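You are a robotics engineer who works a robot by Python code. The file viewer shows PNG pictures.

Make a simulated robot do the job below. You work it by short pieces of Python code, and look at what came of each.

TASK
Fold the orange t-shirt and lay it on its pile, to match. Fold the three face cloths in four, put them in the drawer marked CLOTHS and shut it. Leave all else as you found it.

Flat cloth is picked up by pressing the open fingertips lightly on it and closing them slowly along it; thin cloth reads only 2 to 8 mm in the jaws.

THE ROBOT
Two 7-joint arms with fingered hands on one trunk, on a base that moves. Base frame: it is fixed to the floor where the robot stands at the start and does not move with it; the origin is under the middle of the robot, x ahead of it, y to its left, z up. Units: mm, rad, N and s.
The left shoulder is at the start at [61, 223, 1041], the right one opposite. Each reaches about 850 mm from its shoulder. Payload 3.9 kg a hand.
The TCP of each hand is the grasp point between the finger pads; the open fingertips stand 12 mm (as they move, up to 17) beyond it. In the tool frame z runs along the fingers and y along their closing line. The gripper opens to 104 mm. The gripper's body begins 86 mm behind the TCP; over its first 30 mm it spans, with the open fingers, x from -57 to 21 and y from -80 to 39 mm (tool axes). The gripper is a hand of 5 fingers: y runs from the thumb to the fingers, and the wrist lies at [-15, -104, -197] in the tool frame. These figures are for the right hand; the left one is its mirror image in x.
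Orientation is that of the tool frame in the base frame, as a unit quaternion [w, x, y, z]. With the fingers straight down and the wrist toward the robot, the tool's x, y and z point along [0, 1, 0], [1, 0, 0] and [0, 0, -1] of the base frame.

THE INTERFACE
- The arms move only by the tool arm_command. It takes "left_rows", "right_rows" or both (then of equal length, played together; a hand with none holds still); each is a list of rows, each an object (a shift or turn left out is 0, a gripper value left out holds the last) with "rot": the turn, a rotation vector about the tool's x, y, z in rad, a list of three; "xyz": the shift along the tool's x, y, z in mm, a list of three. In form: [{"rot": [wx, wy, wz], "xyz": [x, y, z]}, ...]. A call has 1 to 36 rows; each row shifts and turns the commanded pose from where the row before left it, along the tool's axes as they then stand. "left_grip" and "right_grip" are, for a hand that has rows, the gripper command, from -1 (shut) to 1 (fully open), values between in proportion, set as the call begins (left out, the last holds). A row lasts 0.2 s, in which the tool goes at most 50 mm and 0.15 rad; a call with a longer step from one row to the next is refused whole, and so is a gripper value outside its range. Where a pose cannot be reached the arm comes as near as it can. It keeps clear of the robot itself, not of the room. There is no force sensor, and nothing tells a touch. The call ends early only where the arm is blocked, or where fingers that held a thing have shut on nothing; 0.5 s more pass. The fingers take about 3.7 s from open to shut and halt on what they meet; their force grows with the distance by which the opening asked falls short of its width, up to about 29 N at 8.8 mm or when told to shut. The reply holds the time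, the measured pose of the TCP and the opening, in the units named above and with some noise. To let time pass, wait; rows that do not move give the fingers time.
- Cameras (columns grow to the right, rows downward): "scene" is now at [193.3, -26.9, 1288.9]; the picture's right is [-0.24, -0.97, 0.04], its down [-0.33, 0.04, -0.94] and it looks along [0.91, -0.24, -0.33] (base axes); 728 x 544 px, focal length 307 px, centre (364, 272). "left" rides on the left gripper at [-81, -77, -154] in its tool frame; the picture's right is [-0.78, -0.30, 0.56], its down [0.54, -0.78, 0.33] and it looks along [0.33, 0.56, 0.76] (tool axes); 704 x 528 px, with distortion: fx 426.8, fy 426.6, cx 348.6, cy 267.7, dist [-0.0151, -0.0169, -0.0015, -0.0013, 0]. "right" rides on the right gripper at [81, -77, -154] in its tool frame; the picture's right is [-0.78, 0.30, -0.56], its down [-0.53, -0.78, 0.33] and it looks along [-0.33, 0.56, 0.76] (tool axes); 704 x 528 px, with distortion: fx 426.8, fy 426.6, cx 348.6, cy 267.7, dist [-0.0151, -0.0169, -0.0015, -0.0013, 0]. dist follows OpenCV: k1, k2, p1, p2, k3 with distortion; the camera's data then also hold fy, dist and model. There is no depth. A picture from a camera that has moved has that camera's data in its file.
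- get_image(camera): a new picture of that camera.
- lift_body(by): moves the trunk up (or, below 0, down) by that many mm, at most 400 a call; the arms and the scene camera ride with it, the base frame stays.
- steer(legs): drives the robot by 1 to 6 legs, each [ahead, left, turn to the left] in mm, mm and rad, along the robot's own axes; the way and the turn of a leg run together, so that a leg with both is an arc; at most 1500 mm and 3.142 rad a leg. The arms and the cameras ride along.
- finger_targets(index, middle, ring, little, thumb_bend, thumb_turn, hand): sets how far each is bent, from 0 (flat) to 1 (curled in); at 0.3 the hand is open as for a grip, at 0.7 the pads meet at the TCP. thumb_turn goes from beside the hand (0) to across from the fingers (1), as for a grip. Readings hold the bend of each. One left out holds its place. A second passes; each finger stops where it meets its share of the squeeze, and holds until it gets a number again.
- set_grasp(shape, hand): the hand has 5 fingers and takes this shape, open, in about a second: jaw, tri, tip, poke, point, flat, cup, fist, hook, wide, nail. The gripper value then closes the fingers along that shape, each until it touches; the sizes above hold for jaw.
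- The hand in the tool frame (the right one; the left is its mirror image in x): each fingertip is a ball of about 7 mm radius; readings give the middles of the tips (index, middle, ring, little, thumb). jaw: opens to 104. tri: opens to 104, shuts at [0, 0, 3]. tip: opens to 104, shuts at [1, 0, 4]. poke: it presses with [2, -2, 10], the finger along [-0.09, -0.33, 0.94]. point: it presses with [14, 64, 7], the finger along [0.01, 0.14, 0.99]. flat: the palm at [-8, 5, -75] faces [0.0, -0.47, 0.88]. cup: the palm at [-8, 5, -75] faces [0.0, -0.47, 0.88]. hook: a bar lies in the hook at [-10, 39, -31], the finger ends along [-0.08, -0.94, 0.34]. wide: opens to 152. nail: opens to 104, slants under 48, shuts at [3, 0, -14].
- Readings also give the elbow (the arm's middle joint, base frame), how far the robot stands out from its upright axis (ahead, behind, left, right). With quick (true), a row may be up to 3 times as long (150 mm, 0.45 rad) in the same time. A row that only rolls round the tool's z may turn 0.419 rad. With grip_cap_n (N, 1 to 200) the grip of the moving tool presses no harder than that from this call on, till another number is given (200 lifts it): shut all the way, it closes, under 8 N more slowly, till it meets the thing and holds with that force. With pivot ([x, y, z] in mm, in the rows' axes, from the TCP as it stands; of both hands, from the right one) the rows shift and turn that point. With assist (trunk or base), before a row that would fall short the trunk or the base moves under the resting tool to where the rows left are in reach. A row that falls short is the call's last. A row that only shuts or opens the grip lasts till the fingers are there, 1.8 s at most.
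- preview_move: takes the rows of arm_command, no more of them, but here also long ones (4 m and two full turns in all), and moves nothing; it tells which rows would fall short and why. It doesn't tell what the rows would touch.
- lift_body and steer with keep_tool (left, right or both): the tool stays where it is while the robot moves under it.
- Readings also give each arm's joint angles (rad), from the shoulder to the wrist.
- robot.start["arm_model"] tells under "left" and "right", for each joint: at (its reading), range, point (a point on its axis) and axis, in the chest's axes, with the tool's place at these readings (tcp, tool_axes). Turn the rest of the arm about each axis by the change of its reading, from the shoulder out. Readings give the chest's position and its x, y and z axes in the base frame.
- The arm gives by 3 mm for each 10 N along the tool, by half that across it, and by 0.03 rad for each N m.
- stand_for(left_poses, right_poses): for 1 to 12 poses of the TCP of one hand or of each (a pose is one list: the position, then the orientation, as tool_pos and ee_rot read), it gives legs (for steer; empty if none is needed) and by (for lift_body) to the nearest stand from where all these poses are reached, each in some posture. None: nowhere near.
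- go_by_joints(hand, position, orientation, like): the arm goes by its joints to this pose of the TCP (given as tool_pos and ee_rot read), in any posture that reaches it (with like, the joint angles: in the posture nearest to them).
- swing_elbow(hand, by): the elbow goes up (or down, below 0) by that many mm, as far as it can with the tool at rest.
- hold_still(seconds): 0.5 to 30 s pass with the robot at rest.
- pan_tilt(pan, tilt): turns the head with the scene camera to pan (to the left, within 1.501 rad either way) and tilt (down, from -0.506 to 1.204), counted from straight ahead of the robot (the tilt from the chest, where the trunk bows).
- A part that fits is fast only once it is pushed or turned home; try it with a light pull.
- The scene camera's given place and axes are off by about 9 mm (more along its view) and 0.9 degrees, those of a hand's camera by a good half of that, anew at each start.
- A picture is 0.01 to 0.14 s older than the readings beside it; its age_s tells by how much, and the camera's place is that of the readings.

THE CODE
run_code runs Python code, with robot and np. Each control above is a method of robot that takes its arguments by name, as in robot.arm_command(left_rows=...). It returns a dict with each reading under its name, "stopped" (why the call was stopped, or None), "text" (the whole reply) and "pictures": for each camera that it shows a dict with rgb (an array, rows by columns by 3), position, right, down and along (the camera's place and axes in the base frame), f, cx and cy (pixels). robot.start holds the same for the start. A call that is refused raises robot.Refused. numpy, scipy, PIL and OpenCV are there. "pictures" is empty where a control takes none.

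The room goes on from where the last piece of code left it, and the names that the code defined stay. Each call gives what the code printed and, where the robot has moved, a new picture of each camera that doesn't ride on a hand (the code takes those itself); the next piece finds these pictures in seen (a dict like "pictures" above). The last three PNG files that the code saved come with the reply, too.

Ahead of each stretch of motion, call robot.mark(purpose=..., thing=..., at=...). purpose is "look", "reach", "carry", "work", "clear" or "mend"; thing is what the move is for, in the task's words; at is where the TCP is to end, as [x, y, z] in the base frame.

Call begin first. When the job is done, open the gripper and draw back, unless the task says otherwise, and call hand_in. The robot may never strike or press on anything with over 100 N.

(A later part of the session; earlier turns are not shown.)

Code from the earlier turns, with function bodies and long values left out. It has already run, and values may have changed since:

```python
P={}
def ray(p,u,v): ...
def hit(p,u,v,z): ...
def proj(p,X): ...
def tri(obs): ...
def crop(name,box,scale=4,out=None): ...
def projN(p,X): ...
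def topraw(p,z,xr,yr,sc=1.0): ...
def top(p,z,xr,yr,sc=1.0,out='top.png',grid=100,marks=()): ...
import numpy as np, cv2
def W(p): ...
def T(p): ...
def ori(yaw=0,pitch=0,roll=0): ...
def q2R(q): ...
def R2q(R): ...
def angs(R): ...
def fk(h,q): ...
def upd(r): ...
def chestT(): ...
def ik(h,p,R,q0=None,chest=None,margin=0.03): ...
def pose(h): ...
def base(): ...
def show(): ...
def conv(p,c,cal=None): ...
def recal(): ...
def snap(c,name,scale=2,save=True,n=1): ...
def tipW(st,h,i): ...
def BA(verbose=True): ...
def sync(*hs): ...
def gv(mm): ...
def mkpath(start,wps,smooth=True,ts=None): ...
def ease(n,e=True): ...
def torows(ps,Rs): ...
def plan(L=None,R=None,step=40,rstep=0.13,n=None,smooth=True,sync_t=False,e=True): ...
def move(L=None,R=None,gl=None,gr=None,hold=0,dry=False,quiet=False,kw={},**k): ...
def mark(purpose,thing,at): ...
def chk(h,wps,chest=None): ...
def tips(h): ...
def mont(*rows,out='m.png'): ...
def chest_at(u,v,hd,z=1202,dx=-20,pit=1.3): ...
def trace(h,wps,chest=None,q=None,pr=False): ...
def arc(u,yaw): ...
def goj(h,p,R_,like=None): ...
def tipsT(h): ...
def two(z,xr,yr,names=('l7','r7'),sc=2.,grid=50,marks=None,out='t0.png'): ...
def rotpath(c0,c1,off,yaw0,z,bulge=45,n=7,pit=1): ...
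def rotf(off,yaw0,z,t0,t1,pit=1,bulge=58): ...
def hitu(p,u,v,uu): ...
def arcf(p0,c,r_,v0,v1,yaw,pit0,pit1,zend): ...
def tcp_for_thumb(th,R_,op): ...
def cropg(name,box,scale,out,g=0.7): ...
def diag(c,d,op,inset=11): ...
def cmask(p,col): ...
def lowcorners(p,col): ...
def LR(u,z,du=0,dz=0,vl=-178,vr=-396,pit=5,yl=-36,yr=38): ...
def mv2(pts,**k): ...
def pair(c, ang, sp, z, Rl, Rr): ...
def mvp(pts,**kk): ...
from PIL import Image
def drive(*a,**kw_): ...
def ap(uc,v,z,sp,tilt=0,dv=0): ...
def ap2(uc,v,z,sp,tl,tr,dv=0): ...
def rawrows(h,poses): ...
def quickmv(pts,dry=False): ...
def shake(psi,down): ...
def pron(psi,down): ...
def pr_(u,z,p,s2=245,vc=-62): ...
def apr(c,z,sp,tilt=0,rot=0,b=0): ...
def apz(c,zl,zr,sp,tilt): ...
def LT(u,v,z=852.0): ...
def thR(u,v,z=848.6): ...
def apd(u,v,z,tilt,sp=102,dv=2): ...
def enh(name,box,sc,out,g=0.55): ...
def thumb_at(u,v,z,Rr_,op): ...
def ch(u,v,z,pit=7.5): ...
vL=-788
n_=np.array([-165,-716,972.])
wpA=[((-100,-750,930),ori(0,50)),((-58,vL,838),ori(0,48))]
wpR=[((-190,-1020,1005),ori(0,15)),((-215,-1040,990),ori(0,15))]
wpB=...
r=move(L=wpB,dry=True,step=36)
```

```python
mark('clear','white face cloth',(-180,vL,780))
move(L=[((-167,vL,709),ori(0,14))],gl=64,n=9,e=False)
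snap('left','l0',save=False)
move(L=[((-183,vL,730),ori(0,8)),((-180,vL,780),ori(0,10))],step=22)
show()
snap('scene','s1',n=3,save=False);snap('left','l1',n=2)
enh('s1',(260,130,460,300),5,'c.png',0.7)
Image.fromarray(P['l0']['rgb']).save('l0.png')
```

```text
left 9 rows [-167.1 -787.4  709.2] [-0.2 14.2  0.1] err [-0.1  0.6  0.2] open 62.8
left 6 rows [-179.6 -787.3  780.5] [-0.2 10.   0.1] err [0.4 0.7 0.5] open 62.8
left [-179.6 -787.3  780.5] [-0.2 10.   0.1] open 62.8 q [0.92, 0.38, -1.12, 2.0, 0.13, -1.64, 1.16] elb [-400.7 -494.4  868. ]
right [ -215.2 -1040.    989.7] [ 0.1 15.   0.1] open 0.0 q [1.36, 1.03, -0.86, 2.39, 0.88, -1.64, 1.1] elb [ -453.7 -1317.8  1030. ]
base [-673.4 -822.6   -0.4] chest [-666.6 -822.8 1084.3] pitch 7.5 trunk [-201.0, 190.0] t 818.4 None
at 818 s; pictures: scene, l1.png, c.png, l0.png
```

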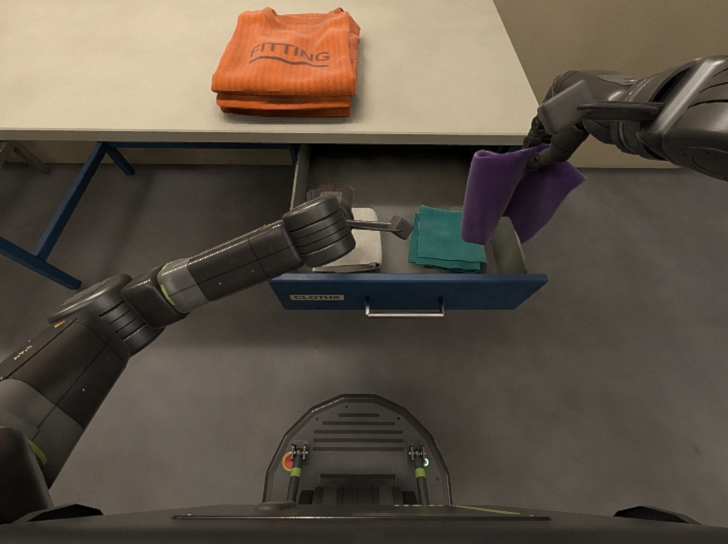

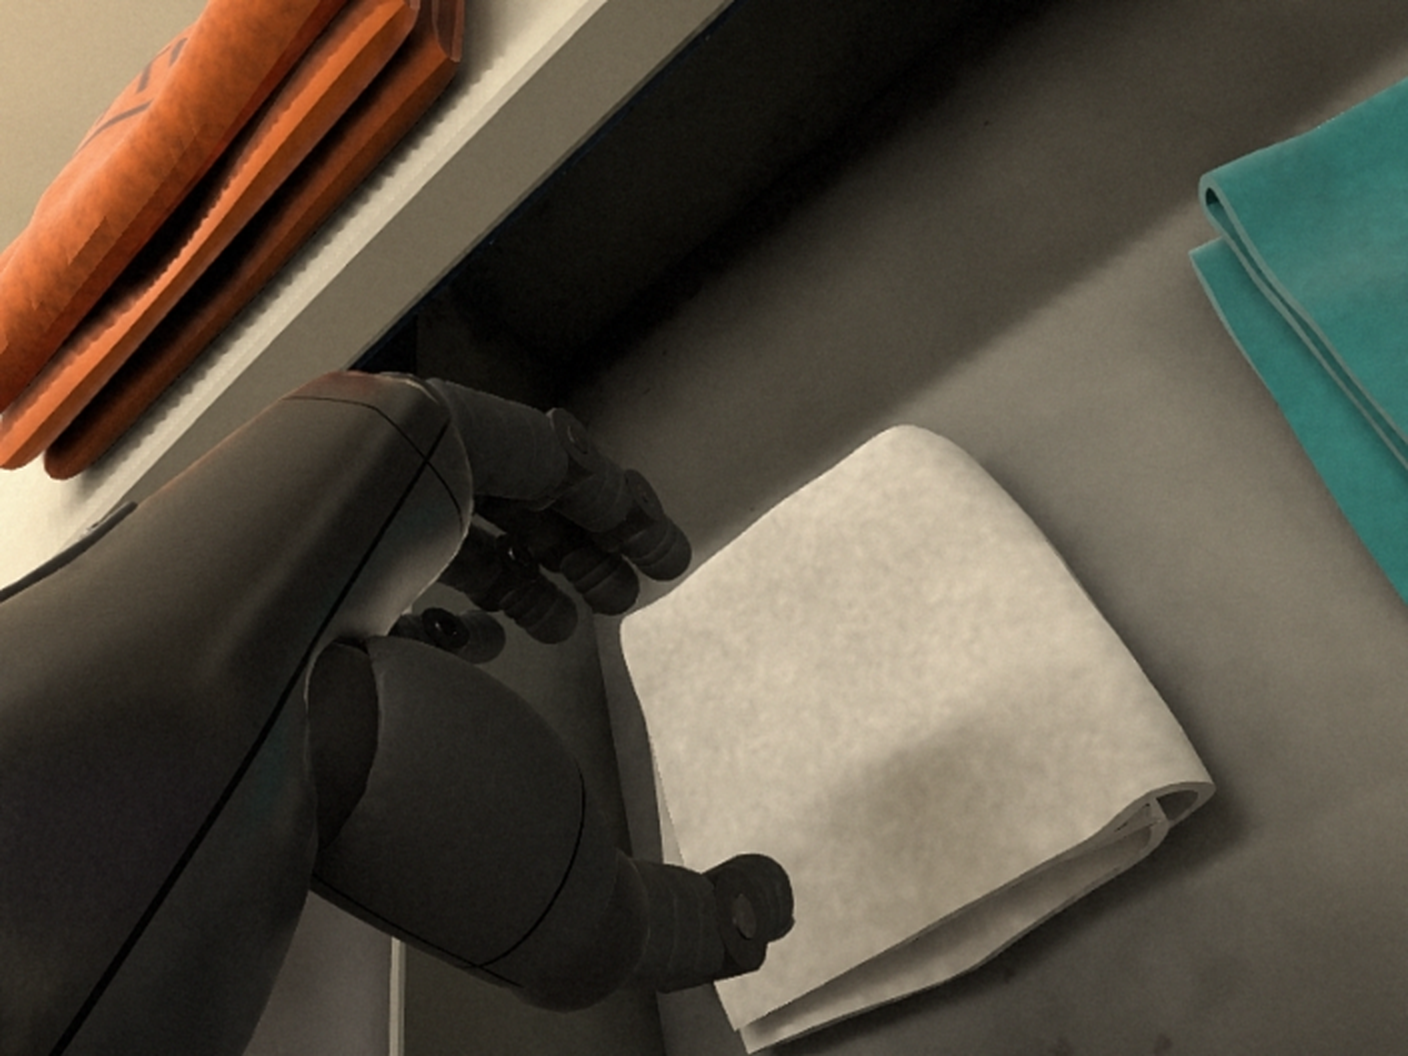

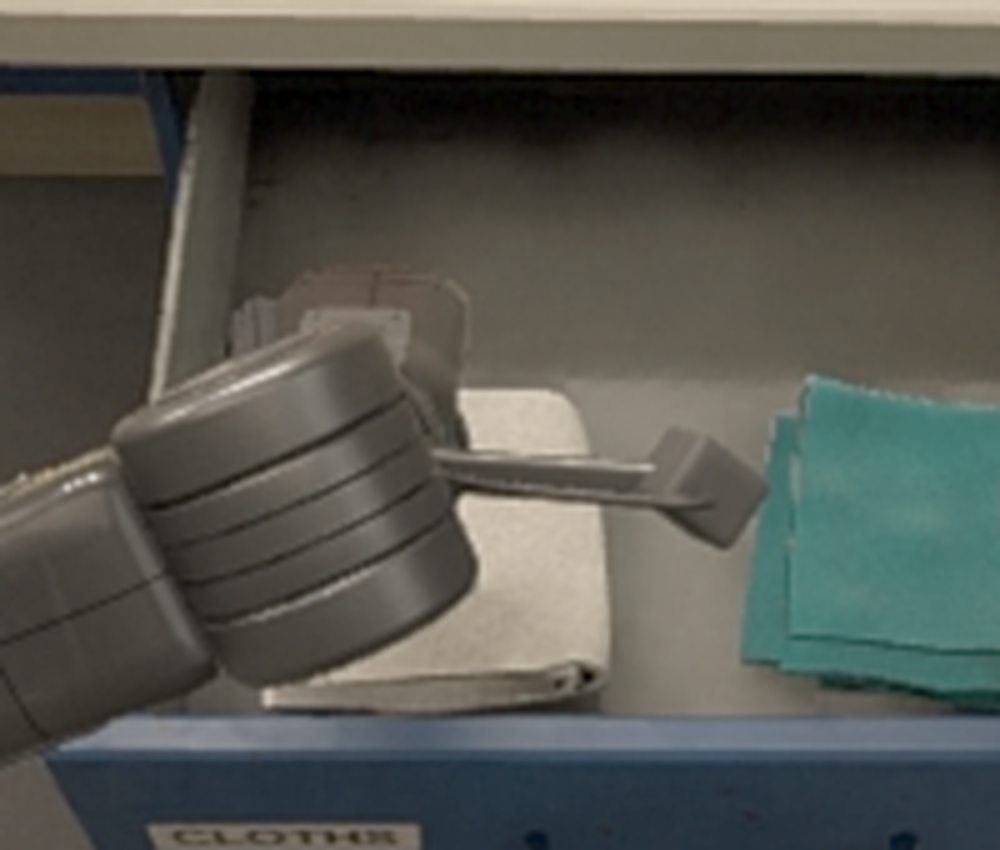

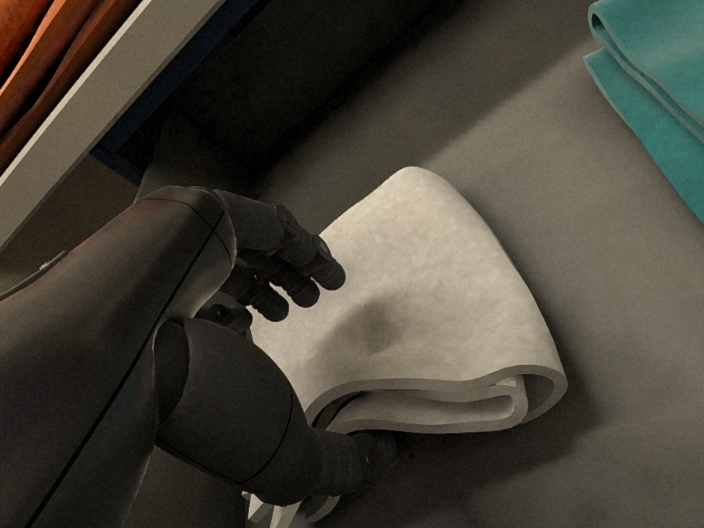

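```python
def cs(x,y): return (260+(x+.5)/5-.5,130+(y+.5)/5-.5)
print('near-left top',tri([(P['s1'],*cs(265,690)),(P['l1'],737/2,1029/2)]))
print('near-left low',tri([(P['s1'],*cs(265,706)),(P['l1'],749/2,1051/2)]))
print('crest near',tri([(P['s1'],*cs(598,668)),(P['l1'],1208/2,784/2)]))
print('far right',tri([(P['s1'],*cs(555,392)),(P['l1'],900/2,426/2)]))
print('teal far-left',tri([(P['s1'],*cs(810,376)),(P['l1'],1207/2,178/2)]))
print('teal low far-left',tri([(P['s1'],*cs(776,413)),(P['l1'],1191/2,253/2)]))
top(P['l1'],684,(-280,260),(-1000,-640),sc=2,out='top.png',grid=50)
enh('l1',(0,0,704,528),2,'c.png',0.5)
```

```text
near-left top (array([-216.2, -719.6,  681.6]), [0.26560021105226017, 0.26560021105247217])
near-left low (array([-221.9, -719.6,  677.7]), [0.25463011328796864, 0.25463011328790397])
crest near (array([-212.8, -864.1,  696.6]), [2.400707873007123, 2.4007078730071205])
far right (array([ -47.6, -845.5,  678.4]), [0.06728826463881238, 0.06728826463875717])
teal far-left (array([ -59.1, -964.2,  704.7]), [0.9664591529595171, 0.966459152959212])
teal low far-left (array([ -73.8, -948.3,  696.2]), [0.46951884856548826, 0.46951884856552223])
at 818 s; pictures: top.png, c.png
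```

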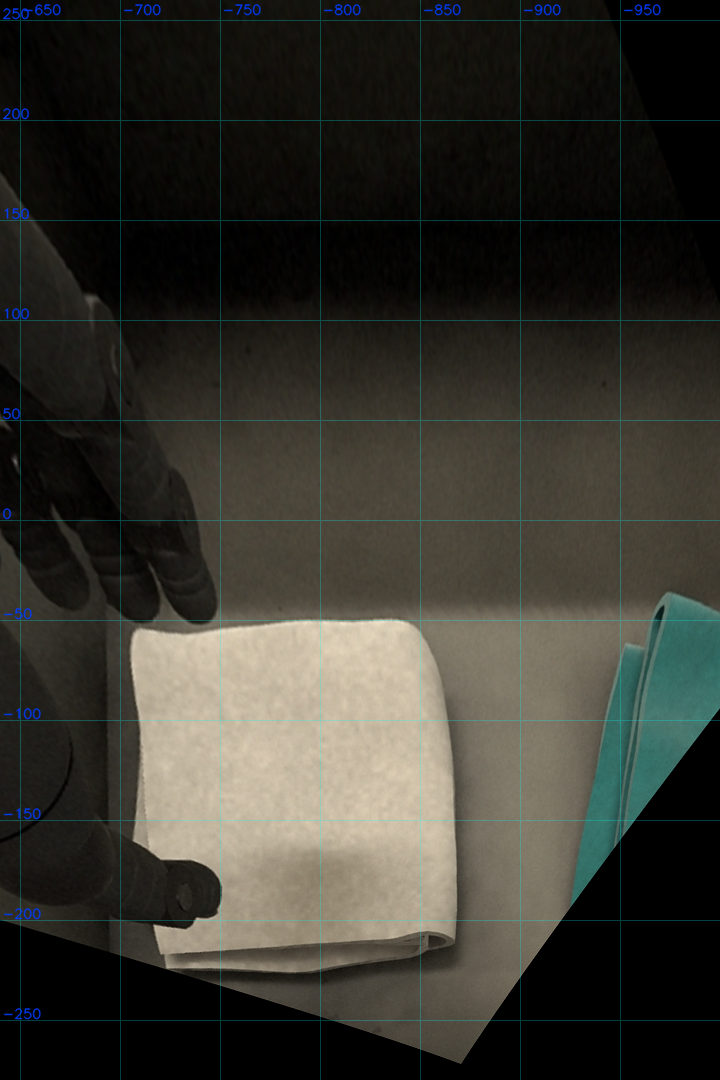

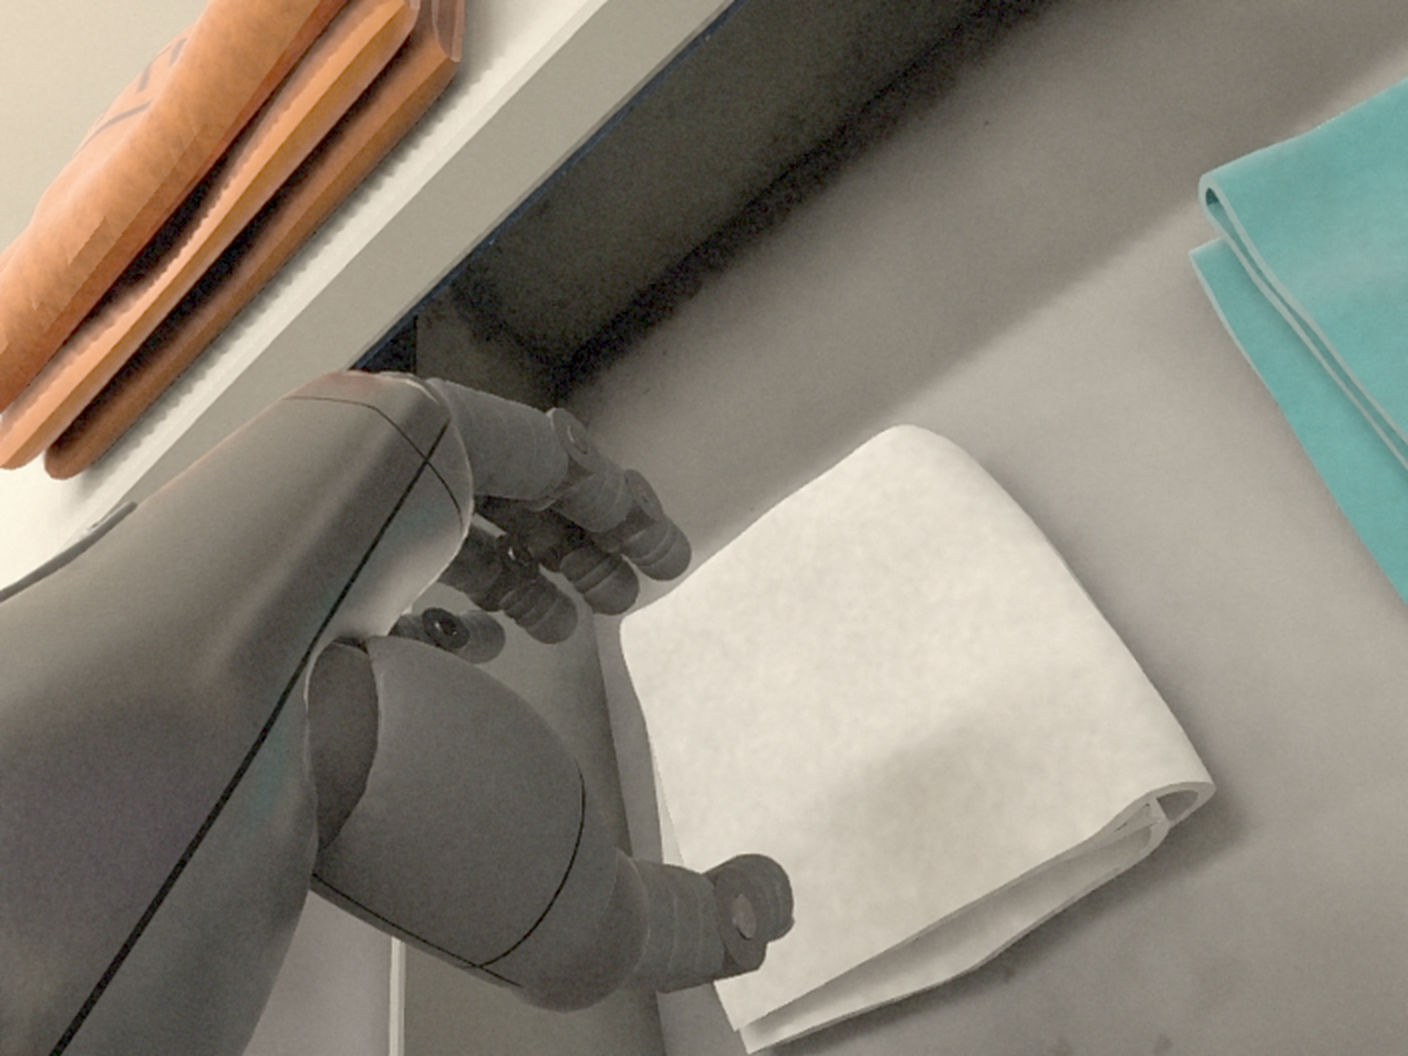

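```python
print('teal low',tri([(P['l0'],584,57),(P['l1'],1191/2,253/2)]))
print('white far right',tri([(P['l0'],414,166),(P['l1'],902/2,425/2)]))
A=cv2.resize(P['l0']['rgb'],None,fx=2,fy=2,interpolation=cv2.INTER_CUBIC)
Image.fromarray((255*(A/255.)**0.55).astype('u1')).save('c.png')
# plane sweep on the white cloth's top texture and on the floor
def sweep(ur,vr,zs):
    out=[]
    for z in zs:
        a=cv2.cvtColor(topraw(P['l0'],z,ur,vr,2),cv2.COLOR_RGB2GRAY).astype('f4');b=cv2.cvtColor(topraw(P['l1'],z,ur,vr,2),cv2.COLOR_RGB2GRAY).astype('f4')
        f=lambda x:cv2.GaussianBlur(x,(0,0),1.5)-cv2.GaussianBlur(x,(0,0),7)
        a=f(a)[10:-10,10:-10];b=f(b)[10:-10,10:-10]; out.append(round(float(np.corrcoef(a.ravel(),b.ravel())[0,1]),2))
    return dict(zip(zs,out))
print(sweep((-110,-62),(-835,-785),range(670,712,2)))
print(sweep((-75,-20),(-930,-875),range(650,700,2)))
```

```text
teal low (array([ -65.9, -951.6,  687.2]), [0.06338800101620189, 0.06338800101590247])
white far right (array([ -63.4, -848.9,  694.6]), [1.0011914385009044, 1.0011914385011824])
{670: -0.08, 672: -0.1, 674: -0.11, 676: -0.12, 678: -0.11, 680: -0.09, 682: -0.06, 684: -0.03, 686: 0.0, 688: 0.03, 690: -0.03, 692: -0.07, 694: -0.03, 696: 0.12, 698: 0.46, 700: 0.88, 702: 0.42, 704: 0.03, 706: -0.24, 708: -0.31, 710: -0.27}
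{650: 0.05, 652: 0.06, 654: 0.07, 656: 0.07, 658: 0.09, 660: 0.16, 662: 0.27, 664: 0.37, 666: 0.41, 668: 0.5, 670: 0.58, 672: 0.56, 674: 0.52, 676: 0.45, 678: 0.37, 680: 0.27, 682: 0.15, 684: 0.03, 686: -0.07, 688: -0.15, 690: -0.2, 692: -0.25, 694: -0.3, 696: -0.33, 698: -0.29}
at 818 s; pictures: c.png
```

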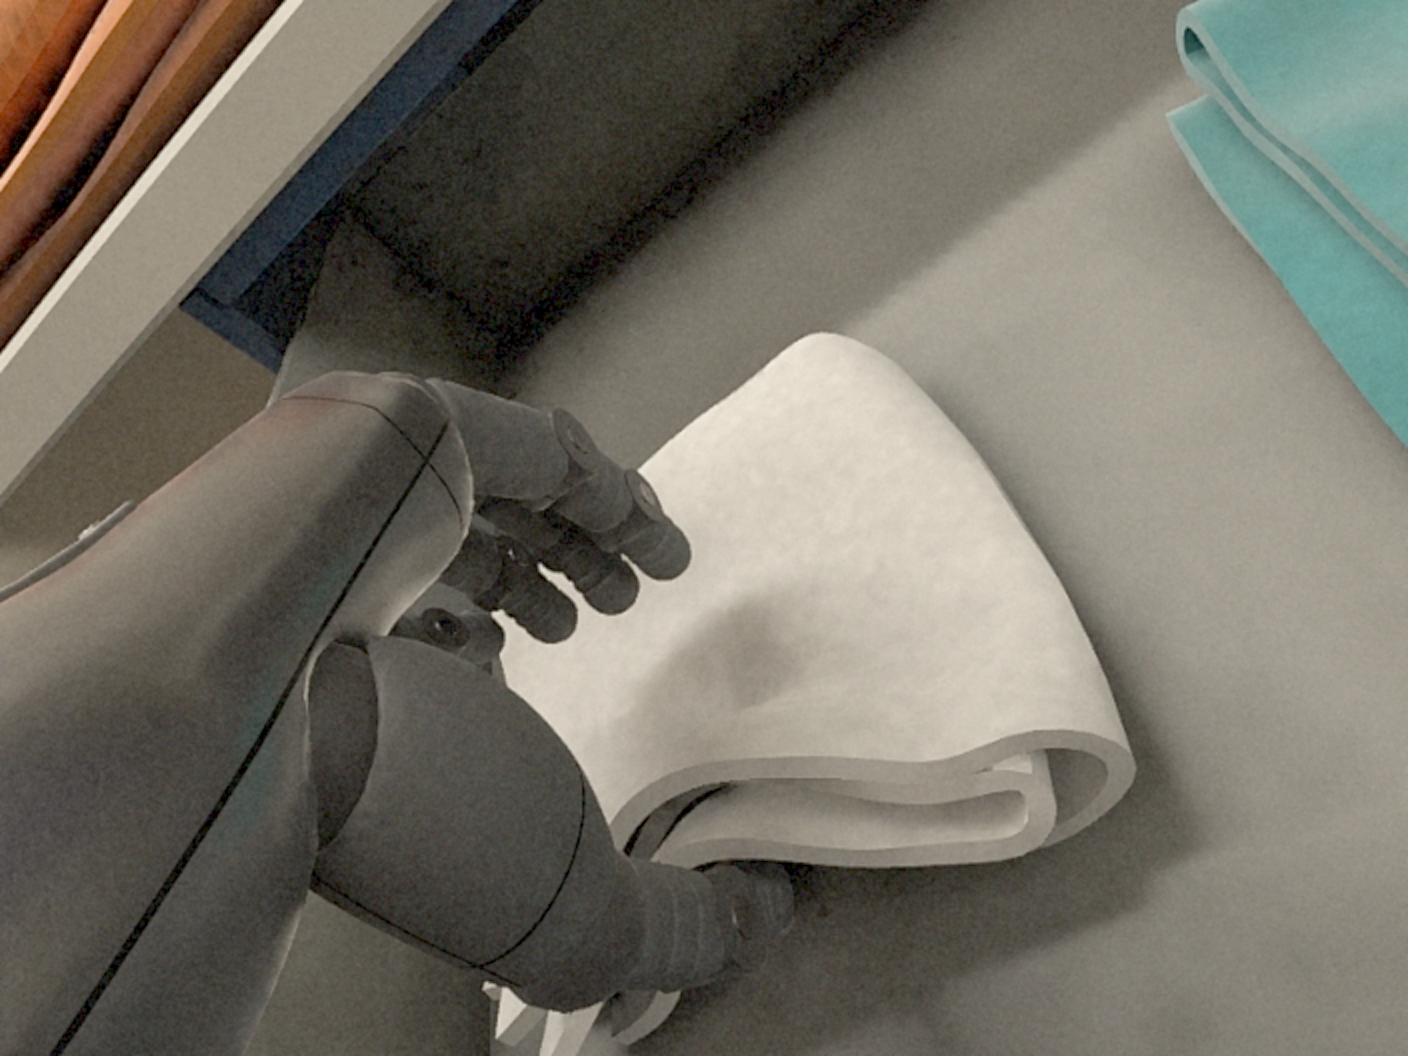

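```python
vS=-797
w1=[((-172,vS,730),ori(0,8)),((-170,vS,697),ori(0,7))]
w2=[((-22,vS,697),ori(0,12))]
r=move(L=w1+w2,dry=True)
if 'every row is in reach' in r['text']:
    mark('reach','white face cloth',(-170,vS,697))
    move(L=w1,gl=16,n=10,step=20)
    print(tipsT('left'))
    snap('left','l1',n=2)
```

```text
10 rows; every row is in reach
left fingertips at the last pose, as now bent (base frame): [[674.0, -891.0, 702.0], [676.0, -875.0, 703.0], [678.0, -857.0, 706.0], [677.0, -843.0, 716.0], [597.0, -875.0, 686.0]]
left 10 rows [-169.8 -796.7  697.5] [-0.1  7.4  0. ] err [0.2 0.3 0.5] open 15.3
[[-153.9 -803.   695.5]
 [-154.2 -785.8  694.5]
 [-153.7 -769.1  699.5]
 [-154.5 -755.2  711.8]
 [-185.4 -796.2  692.3]]
at 821 s; pictures: scene, l1.png
```

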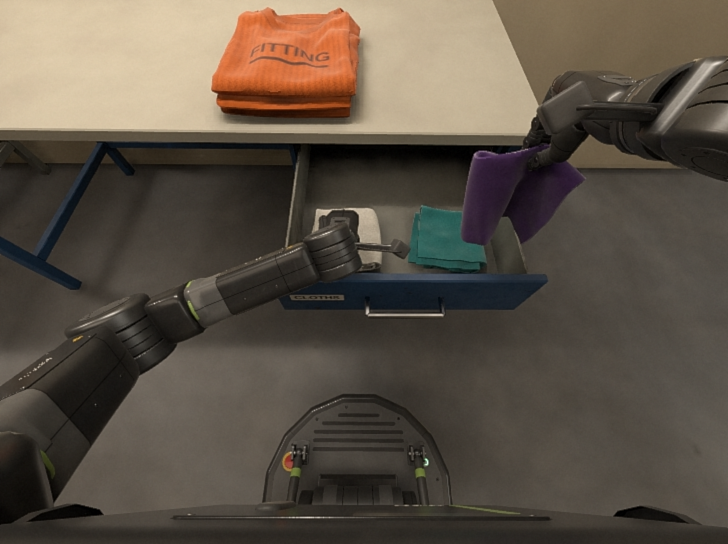

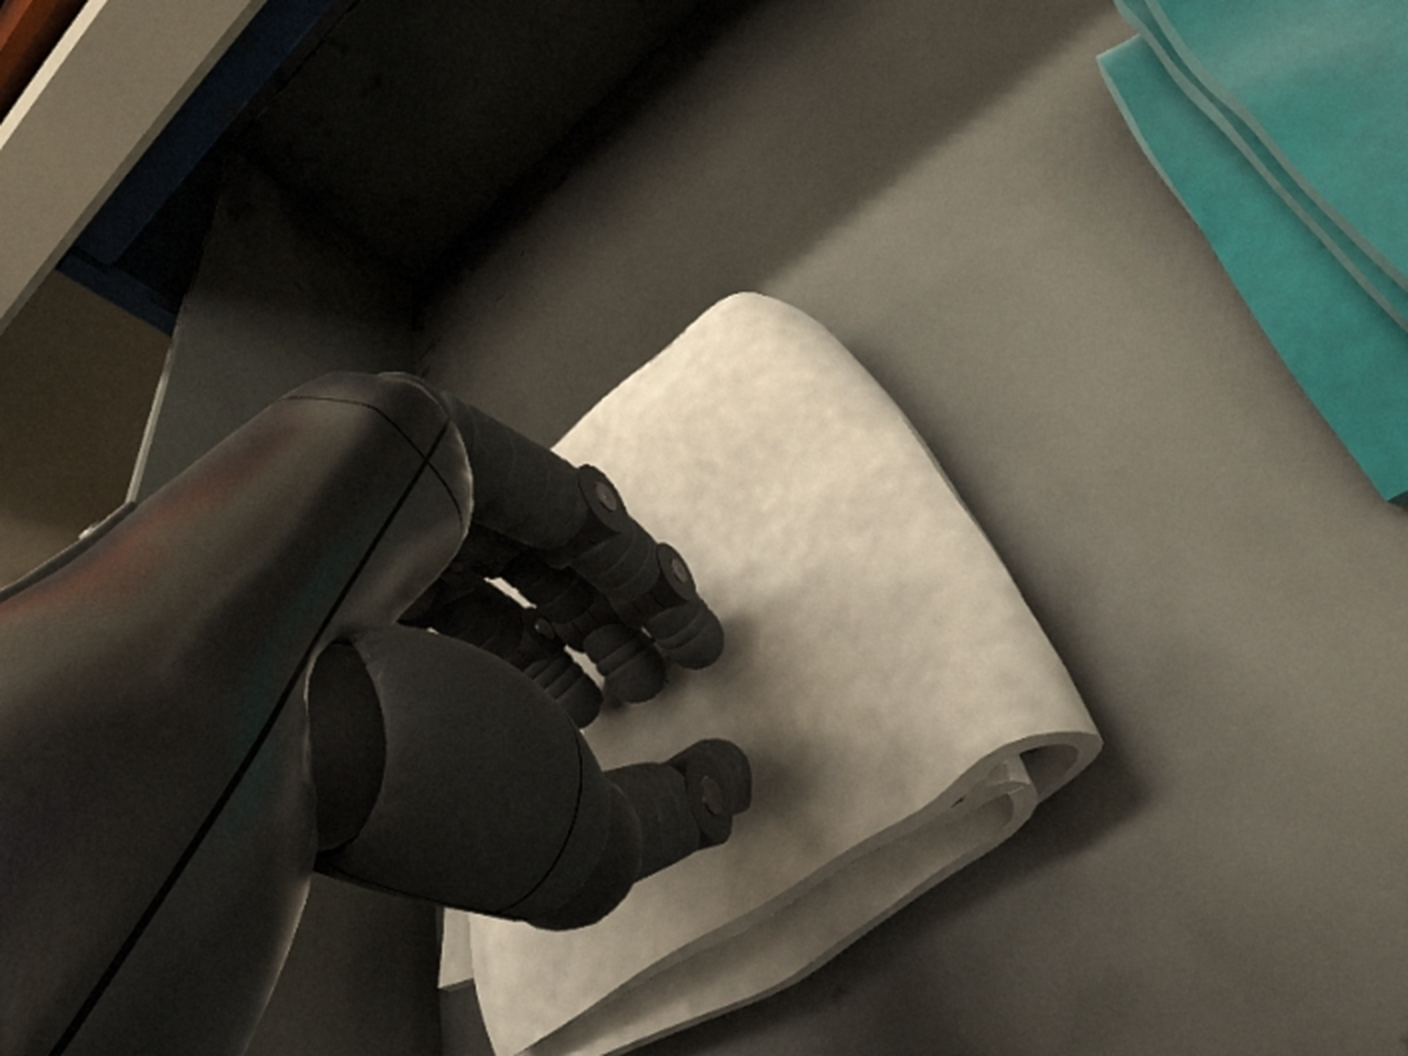

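```python
mark('work','white face cloth',(-22,vS,694.5))
move(L=[((-170,vS,694.0),ori(0,7))],n=2)
move(L=[((-135,vS,694.0),ori(0,7.5))],step=12)
print(tipsT('left'))
snap('left','l1',n=2)
```

```text
left 2 rows [-169.2 -796.5  695.3] [-0.1  7.4  0.1] err [0.8 0.5 1.3] open 15.4
left 3 rows [-134.5 -796.3  695.3] [-0.1  7.6  0.1] err [0.5 0.7 1.3] open 15.4
[[-118.6 -802.7  693.4]
 [-118.9 -785.5  692.4]
 [-118.4 -768.8  697.4]
 [-119.2 -754.9  709.8]
 [-150.  -795.8  690. ]]
at 823 s; pictures: scene, l1.png
```

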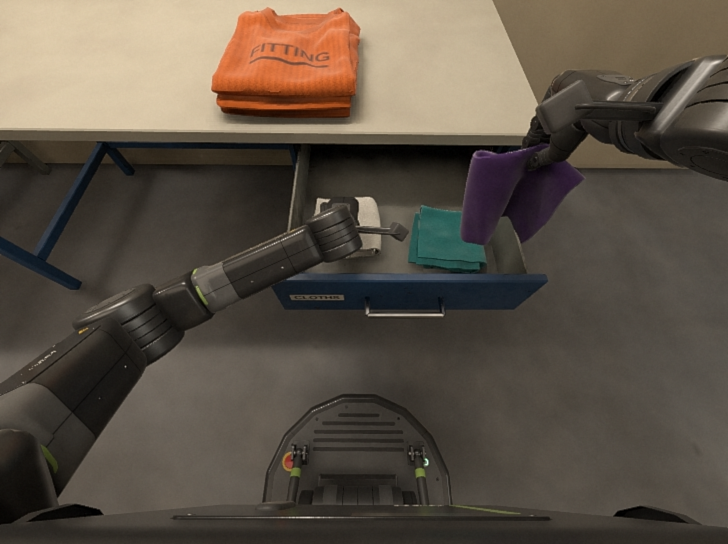

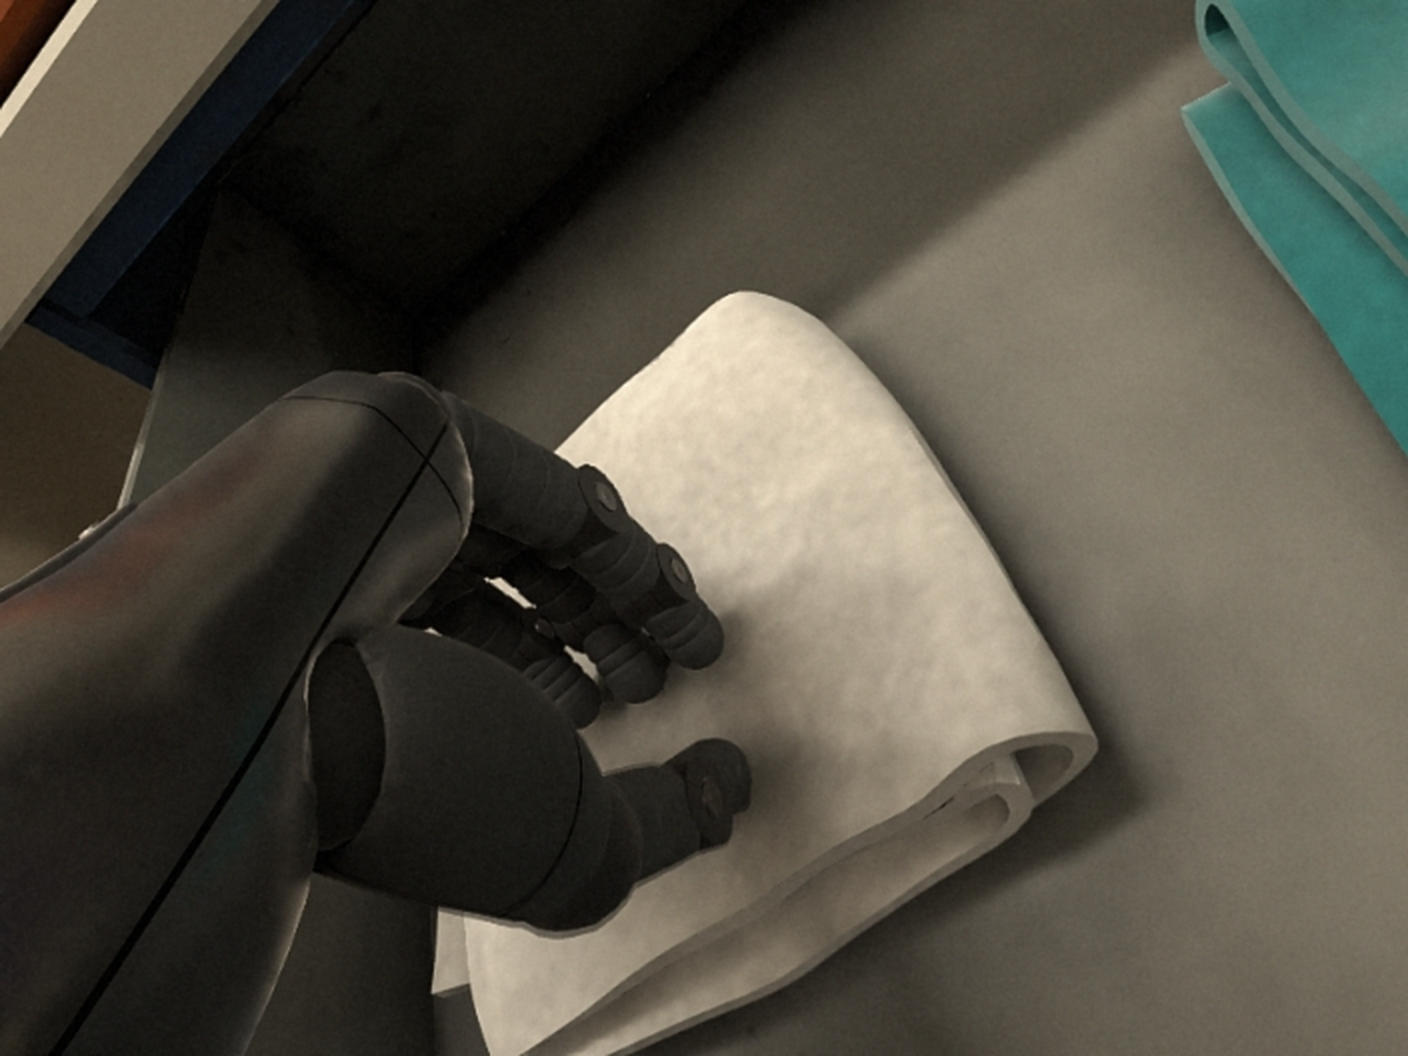

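```python
move(L=[((-24,vS,695.2),ori(0,11))],step=18)
print(tipsT('left'))
snap('left','l1',n=2);snap('scene','s1',n=2,save=False);snap('right','r2',n=2)
enh('s1',(260,110,460,280),5,'c.png',0.7)
```

```text
left 8 rows [ -23.6 -796.8  696. ] [-0.1 11.  -0.1] err [0.4 0.2 0.8] open 11.2
[[ -13.6 -802.9  695. ]
 [ -11.9 -786.4  694.3]
 [ -17.3 -768.4  697.7]
 [ -18.1 -754.8  708.9]
 [ -34.8 -796.   691. ]]
at 825 s; pictures: scene, l1.png, r2.png, c.png
```

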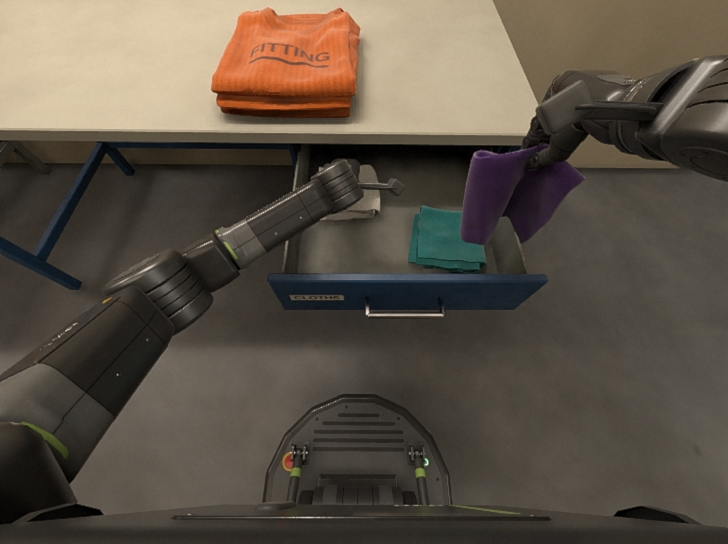

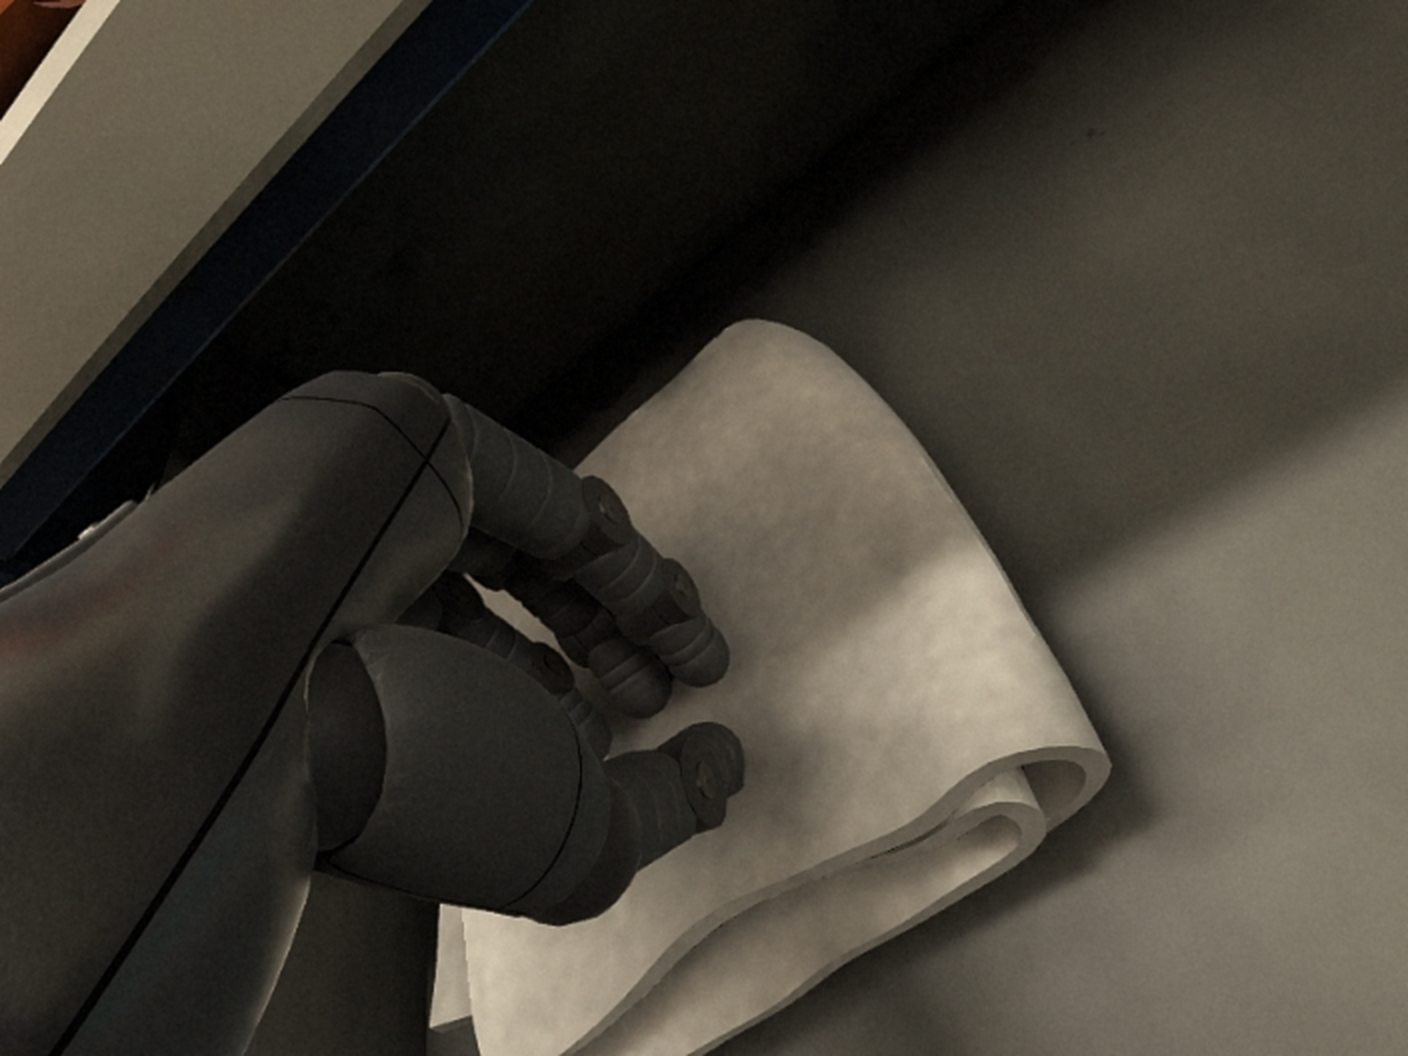

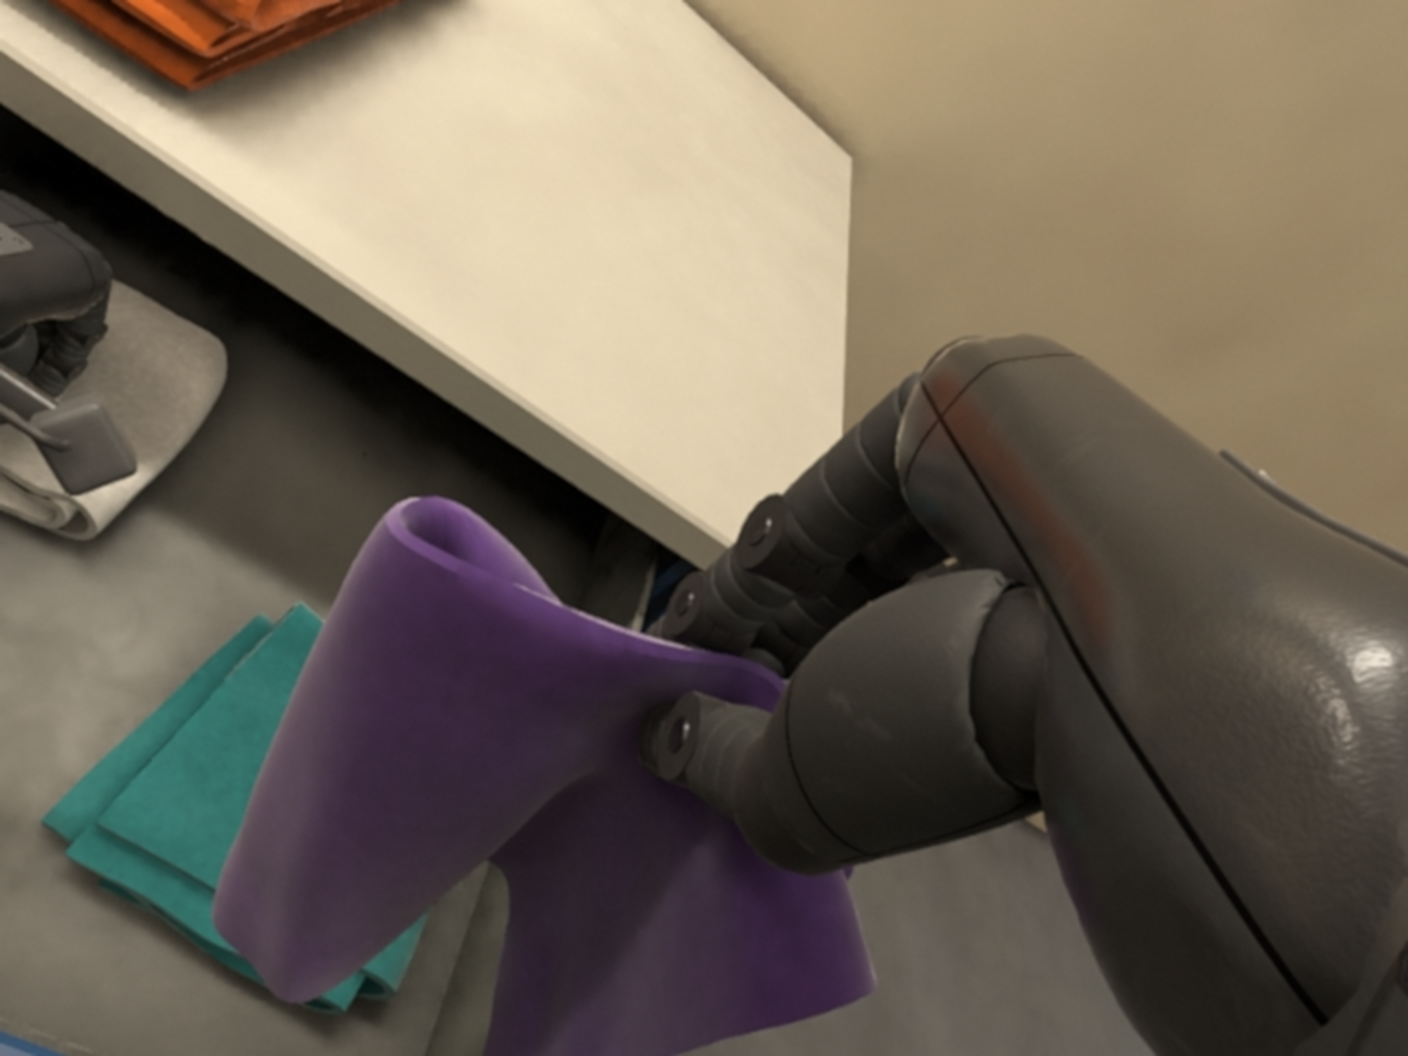

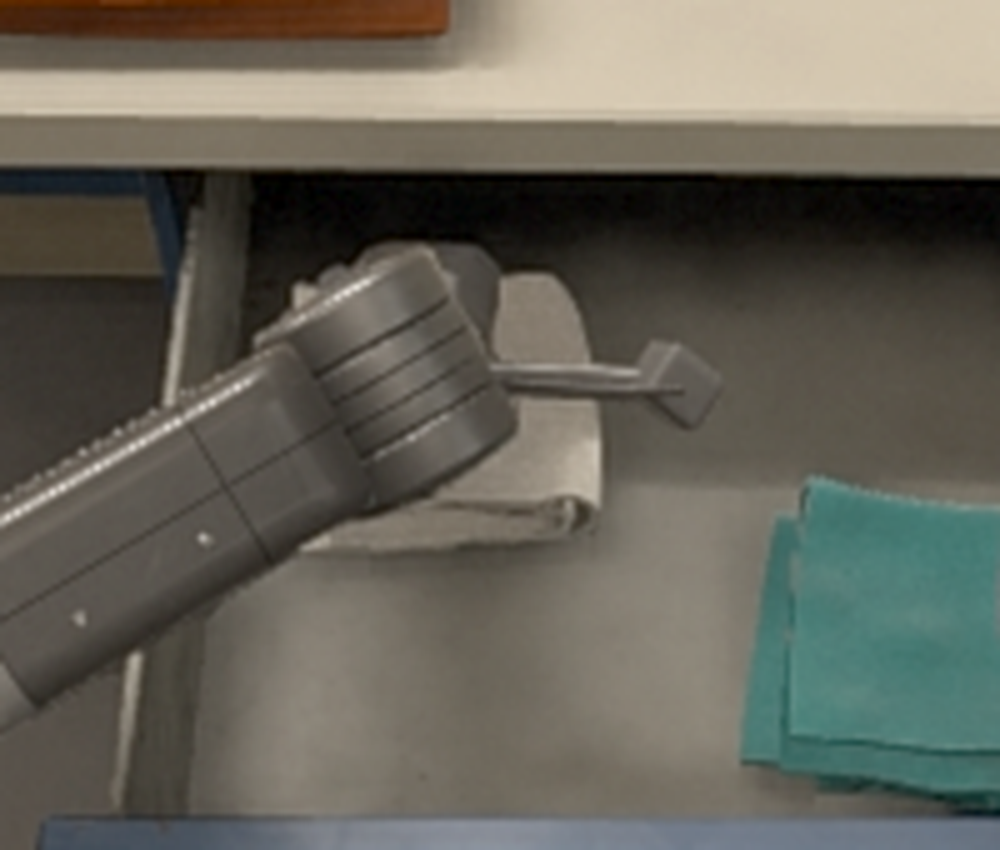

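```python
vP=-800
for pt in(-10,-20,-30,-40):
    print(pt);chk('right',[((-240,-920,960),ori(0,pt/2)),((-280,vP,930),ori(0,pt)),((-260,vP,880),ori(0,pt)),((-225,vP,810),ori(0,pt)),((-185,vP,740),ori(0,pt)),((-138,vP,698),ori(0,pt))])
for yaw in(-50,-70):
    chk('left',[((-70,-795,750),ori(0,14)),((-170,-740,850),ori(-20,18)),((-260,-520,880),ori(yaw,25))])
```

```text
-10
right [-240 -920  960] [ 0. -5.  0.] e 0.0 0.000 [1.49, 0.56, -1.02, 2.16, 1.05, -1.96, 1.31]
right [-280 -800  930] [  0. -10.   0.] e 0.0 0.000 [1.55, 0.21, -1.22, 2.02, 1.07, -1.98, 1.59]
right [-260 -800  880] [  0. -10.   0.] e 0.0 0.000 [1.48, 0.25, -1.31, 1.98, 0.96, -1.86, 1.55]
right [-225 -800  810] [  0. -10.   0.] e 0.0 0.000 [1.39, 0.27, -1.42, 1.85, 0.82, -1.68, 1.47]
right [-185 -800  740] [  0. -10.   0.] e 0.0 0.000 [1.31, 0.25, -1.49, 1.64, 0.73, -1.49, 1.39]
right [-138 -800  698] [  0. -10.   0.] e 0.0 0.000 [1.27, 0.19, -1.51, 1.39, 0.71, -1.32, 1.28]
-20
right [-240 -920  960] [  0. -10.   0.] e 0.0 0.000 [1.49, 0.54, -1.0, 2.09, 1.12, -1.97, 1.29]
right [-280 -800  930] [  0. -20.   0.] e 0.0 0.000 [1.53, 0.21, -1.17, 1.9, 1.21, -1.98, 1.52]
right [-260 -800  880] [  0. -20.   0.] e 0.0 0.000 [1.46, 0.23, -1.25, 1.86, 1.1, -1.87, 1.46]
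right [-225 -800  810] [  0. -20.   0.] e 0.0 0.000 [1.37, 0.25, -1.34, 1.72, 0.98, -1.7, 1.36]
right [-185 -800  740] [  0. -20.   0.] e 0.0 0.000 [1.3, 0.21, -1.41, 1.5, 0.89, -1.52, 1.25]
right [-138 -800  698] [  0. -20.   0.] e 0.0 0.000 [1.27, 0.13, -1.42, 1.22, 0.88, -1.36, 1.1]
-30
right [-240 -920  960] [  0. -15.   0.] e 0.0 0.000 [1.51, 0.53, -1.01, 2.02, 1.2, -1.98, 1.27]
right [-280 -800  930] [  0. -30.   0.] e 0.0 0.000 [1.54, 0.2, -1.16, 1.77, 1.35, -1.96, 1.46]
right [-260 -800  880] [  0. -30.   0.] e 0.0 0.000 [1.47, 0.22, -1.23, 1.72, 1.26, -1.86, 1.39]
right [-225 -800  810] [  0. -30.   0.] e 0.0 0.000 [1.39, 0.21, -1.32, 1.57, 1.14, -1.71, 1.27]
right [-185 -800  740] [  0. -30.   0.] e 0.0 0.000 [1.32, 0.16, -1.38, 1.33, 1.07, -1.55, 1.12]
right [-138 -800  698] [  0. -30.   0.] e 0.0 0.000 [1.3, 0.05, -1.39, 1.0, 1.06, -1.41, 0.94]
-40
right [-240 -920  960] [  0. -20.   0.] e 0.0 0.000 [1.53, 0.52, -1.02, 1.94, 1.28, -1.98, 1.25]
right [-280 -800  930] [  0. -40.   0.] e 0.0 0.000 [1.53, 0.18, -1.15, 1.62, 1.47, -1.98, 1.4]
right [-260 -800  880] [  0. -40.   0.] e 0.0 0.000 [1.47, 0.19, -1.21, 1.56, 1.38, -1.89, 1.31]
right [-225 -800  810] [  0. -40.   0.] e 0.0 0.000 [1.39, 0.17, -1.29, 1.39, 1.28, -1.75, 1.16]
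right [-185 -800  740] [  0. -40.   0.] e 0.0 0.000 [1.33, 0.09, -1.35, 1.12, 1.21, -1.6, 0.98]
right [-138 -800  698] [  0. -40.   0.] e 0.0 0.000 [1.33, -0.07, -1.36, 0.67, 1.2, -1.47, 0.73]
left [ -70 -795  750] [ 0. 14.  0.] e 0.0 0.000 [0.99, 0.28, -1.11, 1.56, 0.1, -1.29, 1.1]
left [-170 -740  850] [-20.  18.   0.] e 0.0 0.000 [0.99, 0.7, -1.02, 2.17, 0.41, -1.27, 0.9]
left [-260 -520  880] [-50.  25.  -0.] e 0.0 0.000 [1.37, 1.67, -1.49, 2.08, 2.43, -0.49, -1.11]
left [ -70 -795  750] [ 0. 14.  0.] e 0.0 0.000 [0.99, 0.28, -1.11, 1.56, 0.1, -1.29, 1.1]
left [-170 -740  850] [-20.  18.   0.] e 0.0 0.000 [0.99, 0.7, -1.02, 2.17, 0.41, -1.27, 0.9]
left [-260 -520  880] [-70.  25.   0.] e 0.0 0.000 [0.7, 1.51, -0.73, 1.84, 2.54, -0.92, -1.37]
at 825 s; pictures: none, as the robot has not moved
```

```python
wl=[((-27,vS,716),ori(0,11)),((-75,-792,752),ori(0,14)),((-160,-740,850),ori(-12,18)),((-240,-620,875),ori(-30,22)),((-310,-540,830),ori(-48,25))]
chk('left',wl)
r=move(L=wl,dry=True)
wr=[((-240,-920,965),ori(0,-10)),((-268,vP,935),ori(0,-35))]
r=move(R=wr+[((-255,vP,880),ori(0,-35)),((-215,vP,790),ori(0,-35)),((-138,vP,700),ori(0,-28))],dry=True)
```

```text
left [ -27 -797  716] [ 0. 11.  0.] e 0.0 0.000 [1.04, 0.19, -1.11, 1.27, 0.16, -1.13, 1.05]
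left [ -75 -792  752] [ 0. 14.  0.] e 0.0 0.000 [0.99, 0.29, -1.11, 1.59, 0.1, -1.31, 1.11]
left [-160 -740  850] [-12.  18.  -0.] e 0.0 0.000 [1.0, 0.62, -1.03, 2.15, 0.31, -1.4, 1.0]
left [-240 -620  875] [-30.  22.   0.] e 0.0 0.000 [0.84, 1.37, -0.9, 2.4, 0.69, -0.69, 0.77]
left [-310 -540  830] [-48.  25.  -0.] e 0.0 0.000 [0.36, 1.81, -0.85, 2.23, 0.33, 0.25, 0.91]
15 rows; every row is in reach
left fingertips at the last pose, as now bent (base frame): [[382.0, -602.0, 831.0], [397.0, -593.0, 830.0], [407.0, -578.0, 832.0], [416.0, -567.0, 844.0], [375.0, -582.0, 822.0]]
18 rows; right hand would fall short: row 12, 13, 14, 15, 16, 17, 18 (row 12: the arm would meet the other arm; short by 31.0 mm and 0.0 rad; the last pose is in reach with the trunk moved by -150.0 mm; with assist the robot looks for a place from which the rows are in reach)
right fingertips at the last pose, as now bent (base frame): [[522.0, -861.0, 695.0], [519.0, -880.0, 694.0], [516.0, -896.0, 701.0], [522.0, -911.0, 710.0], [508.0, -868.0, 704.0]]
at 825 s; pictures: scene
```

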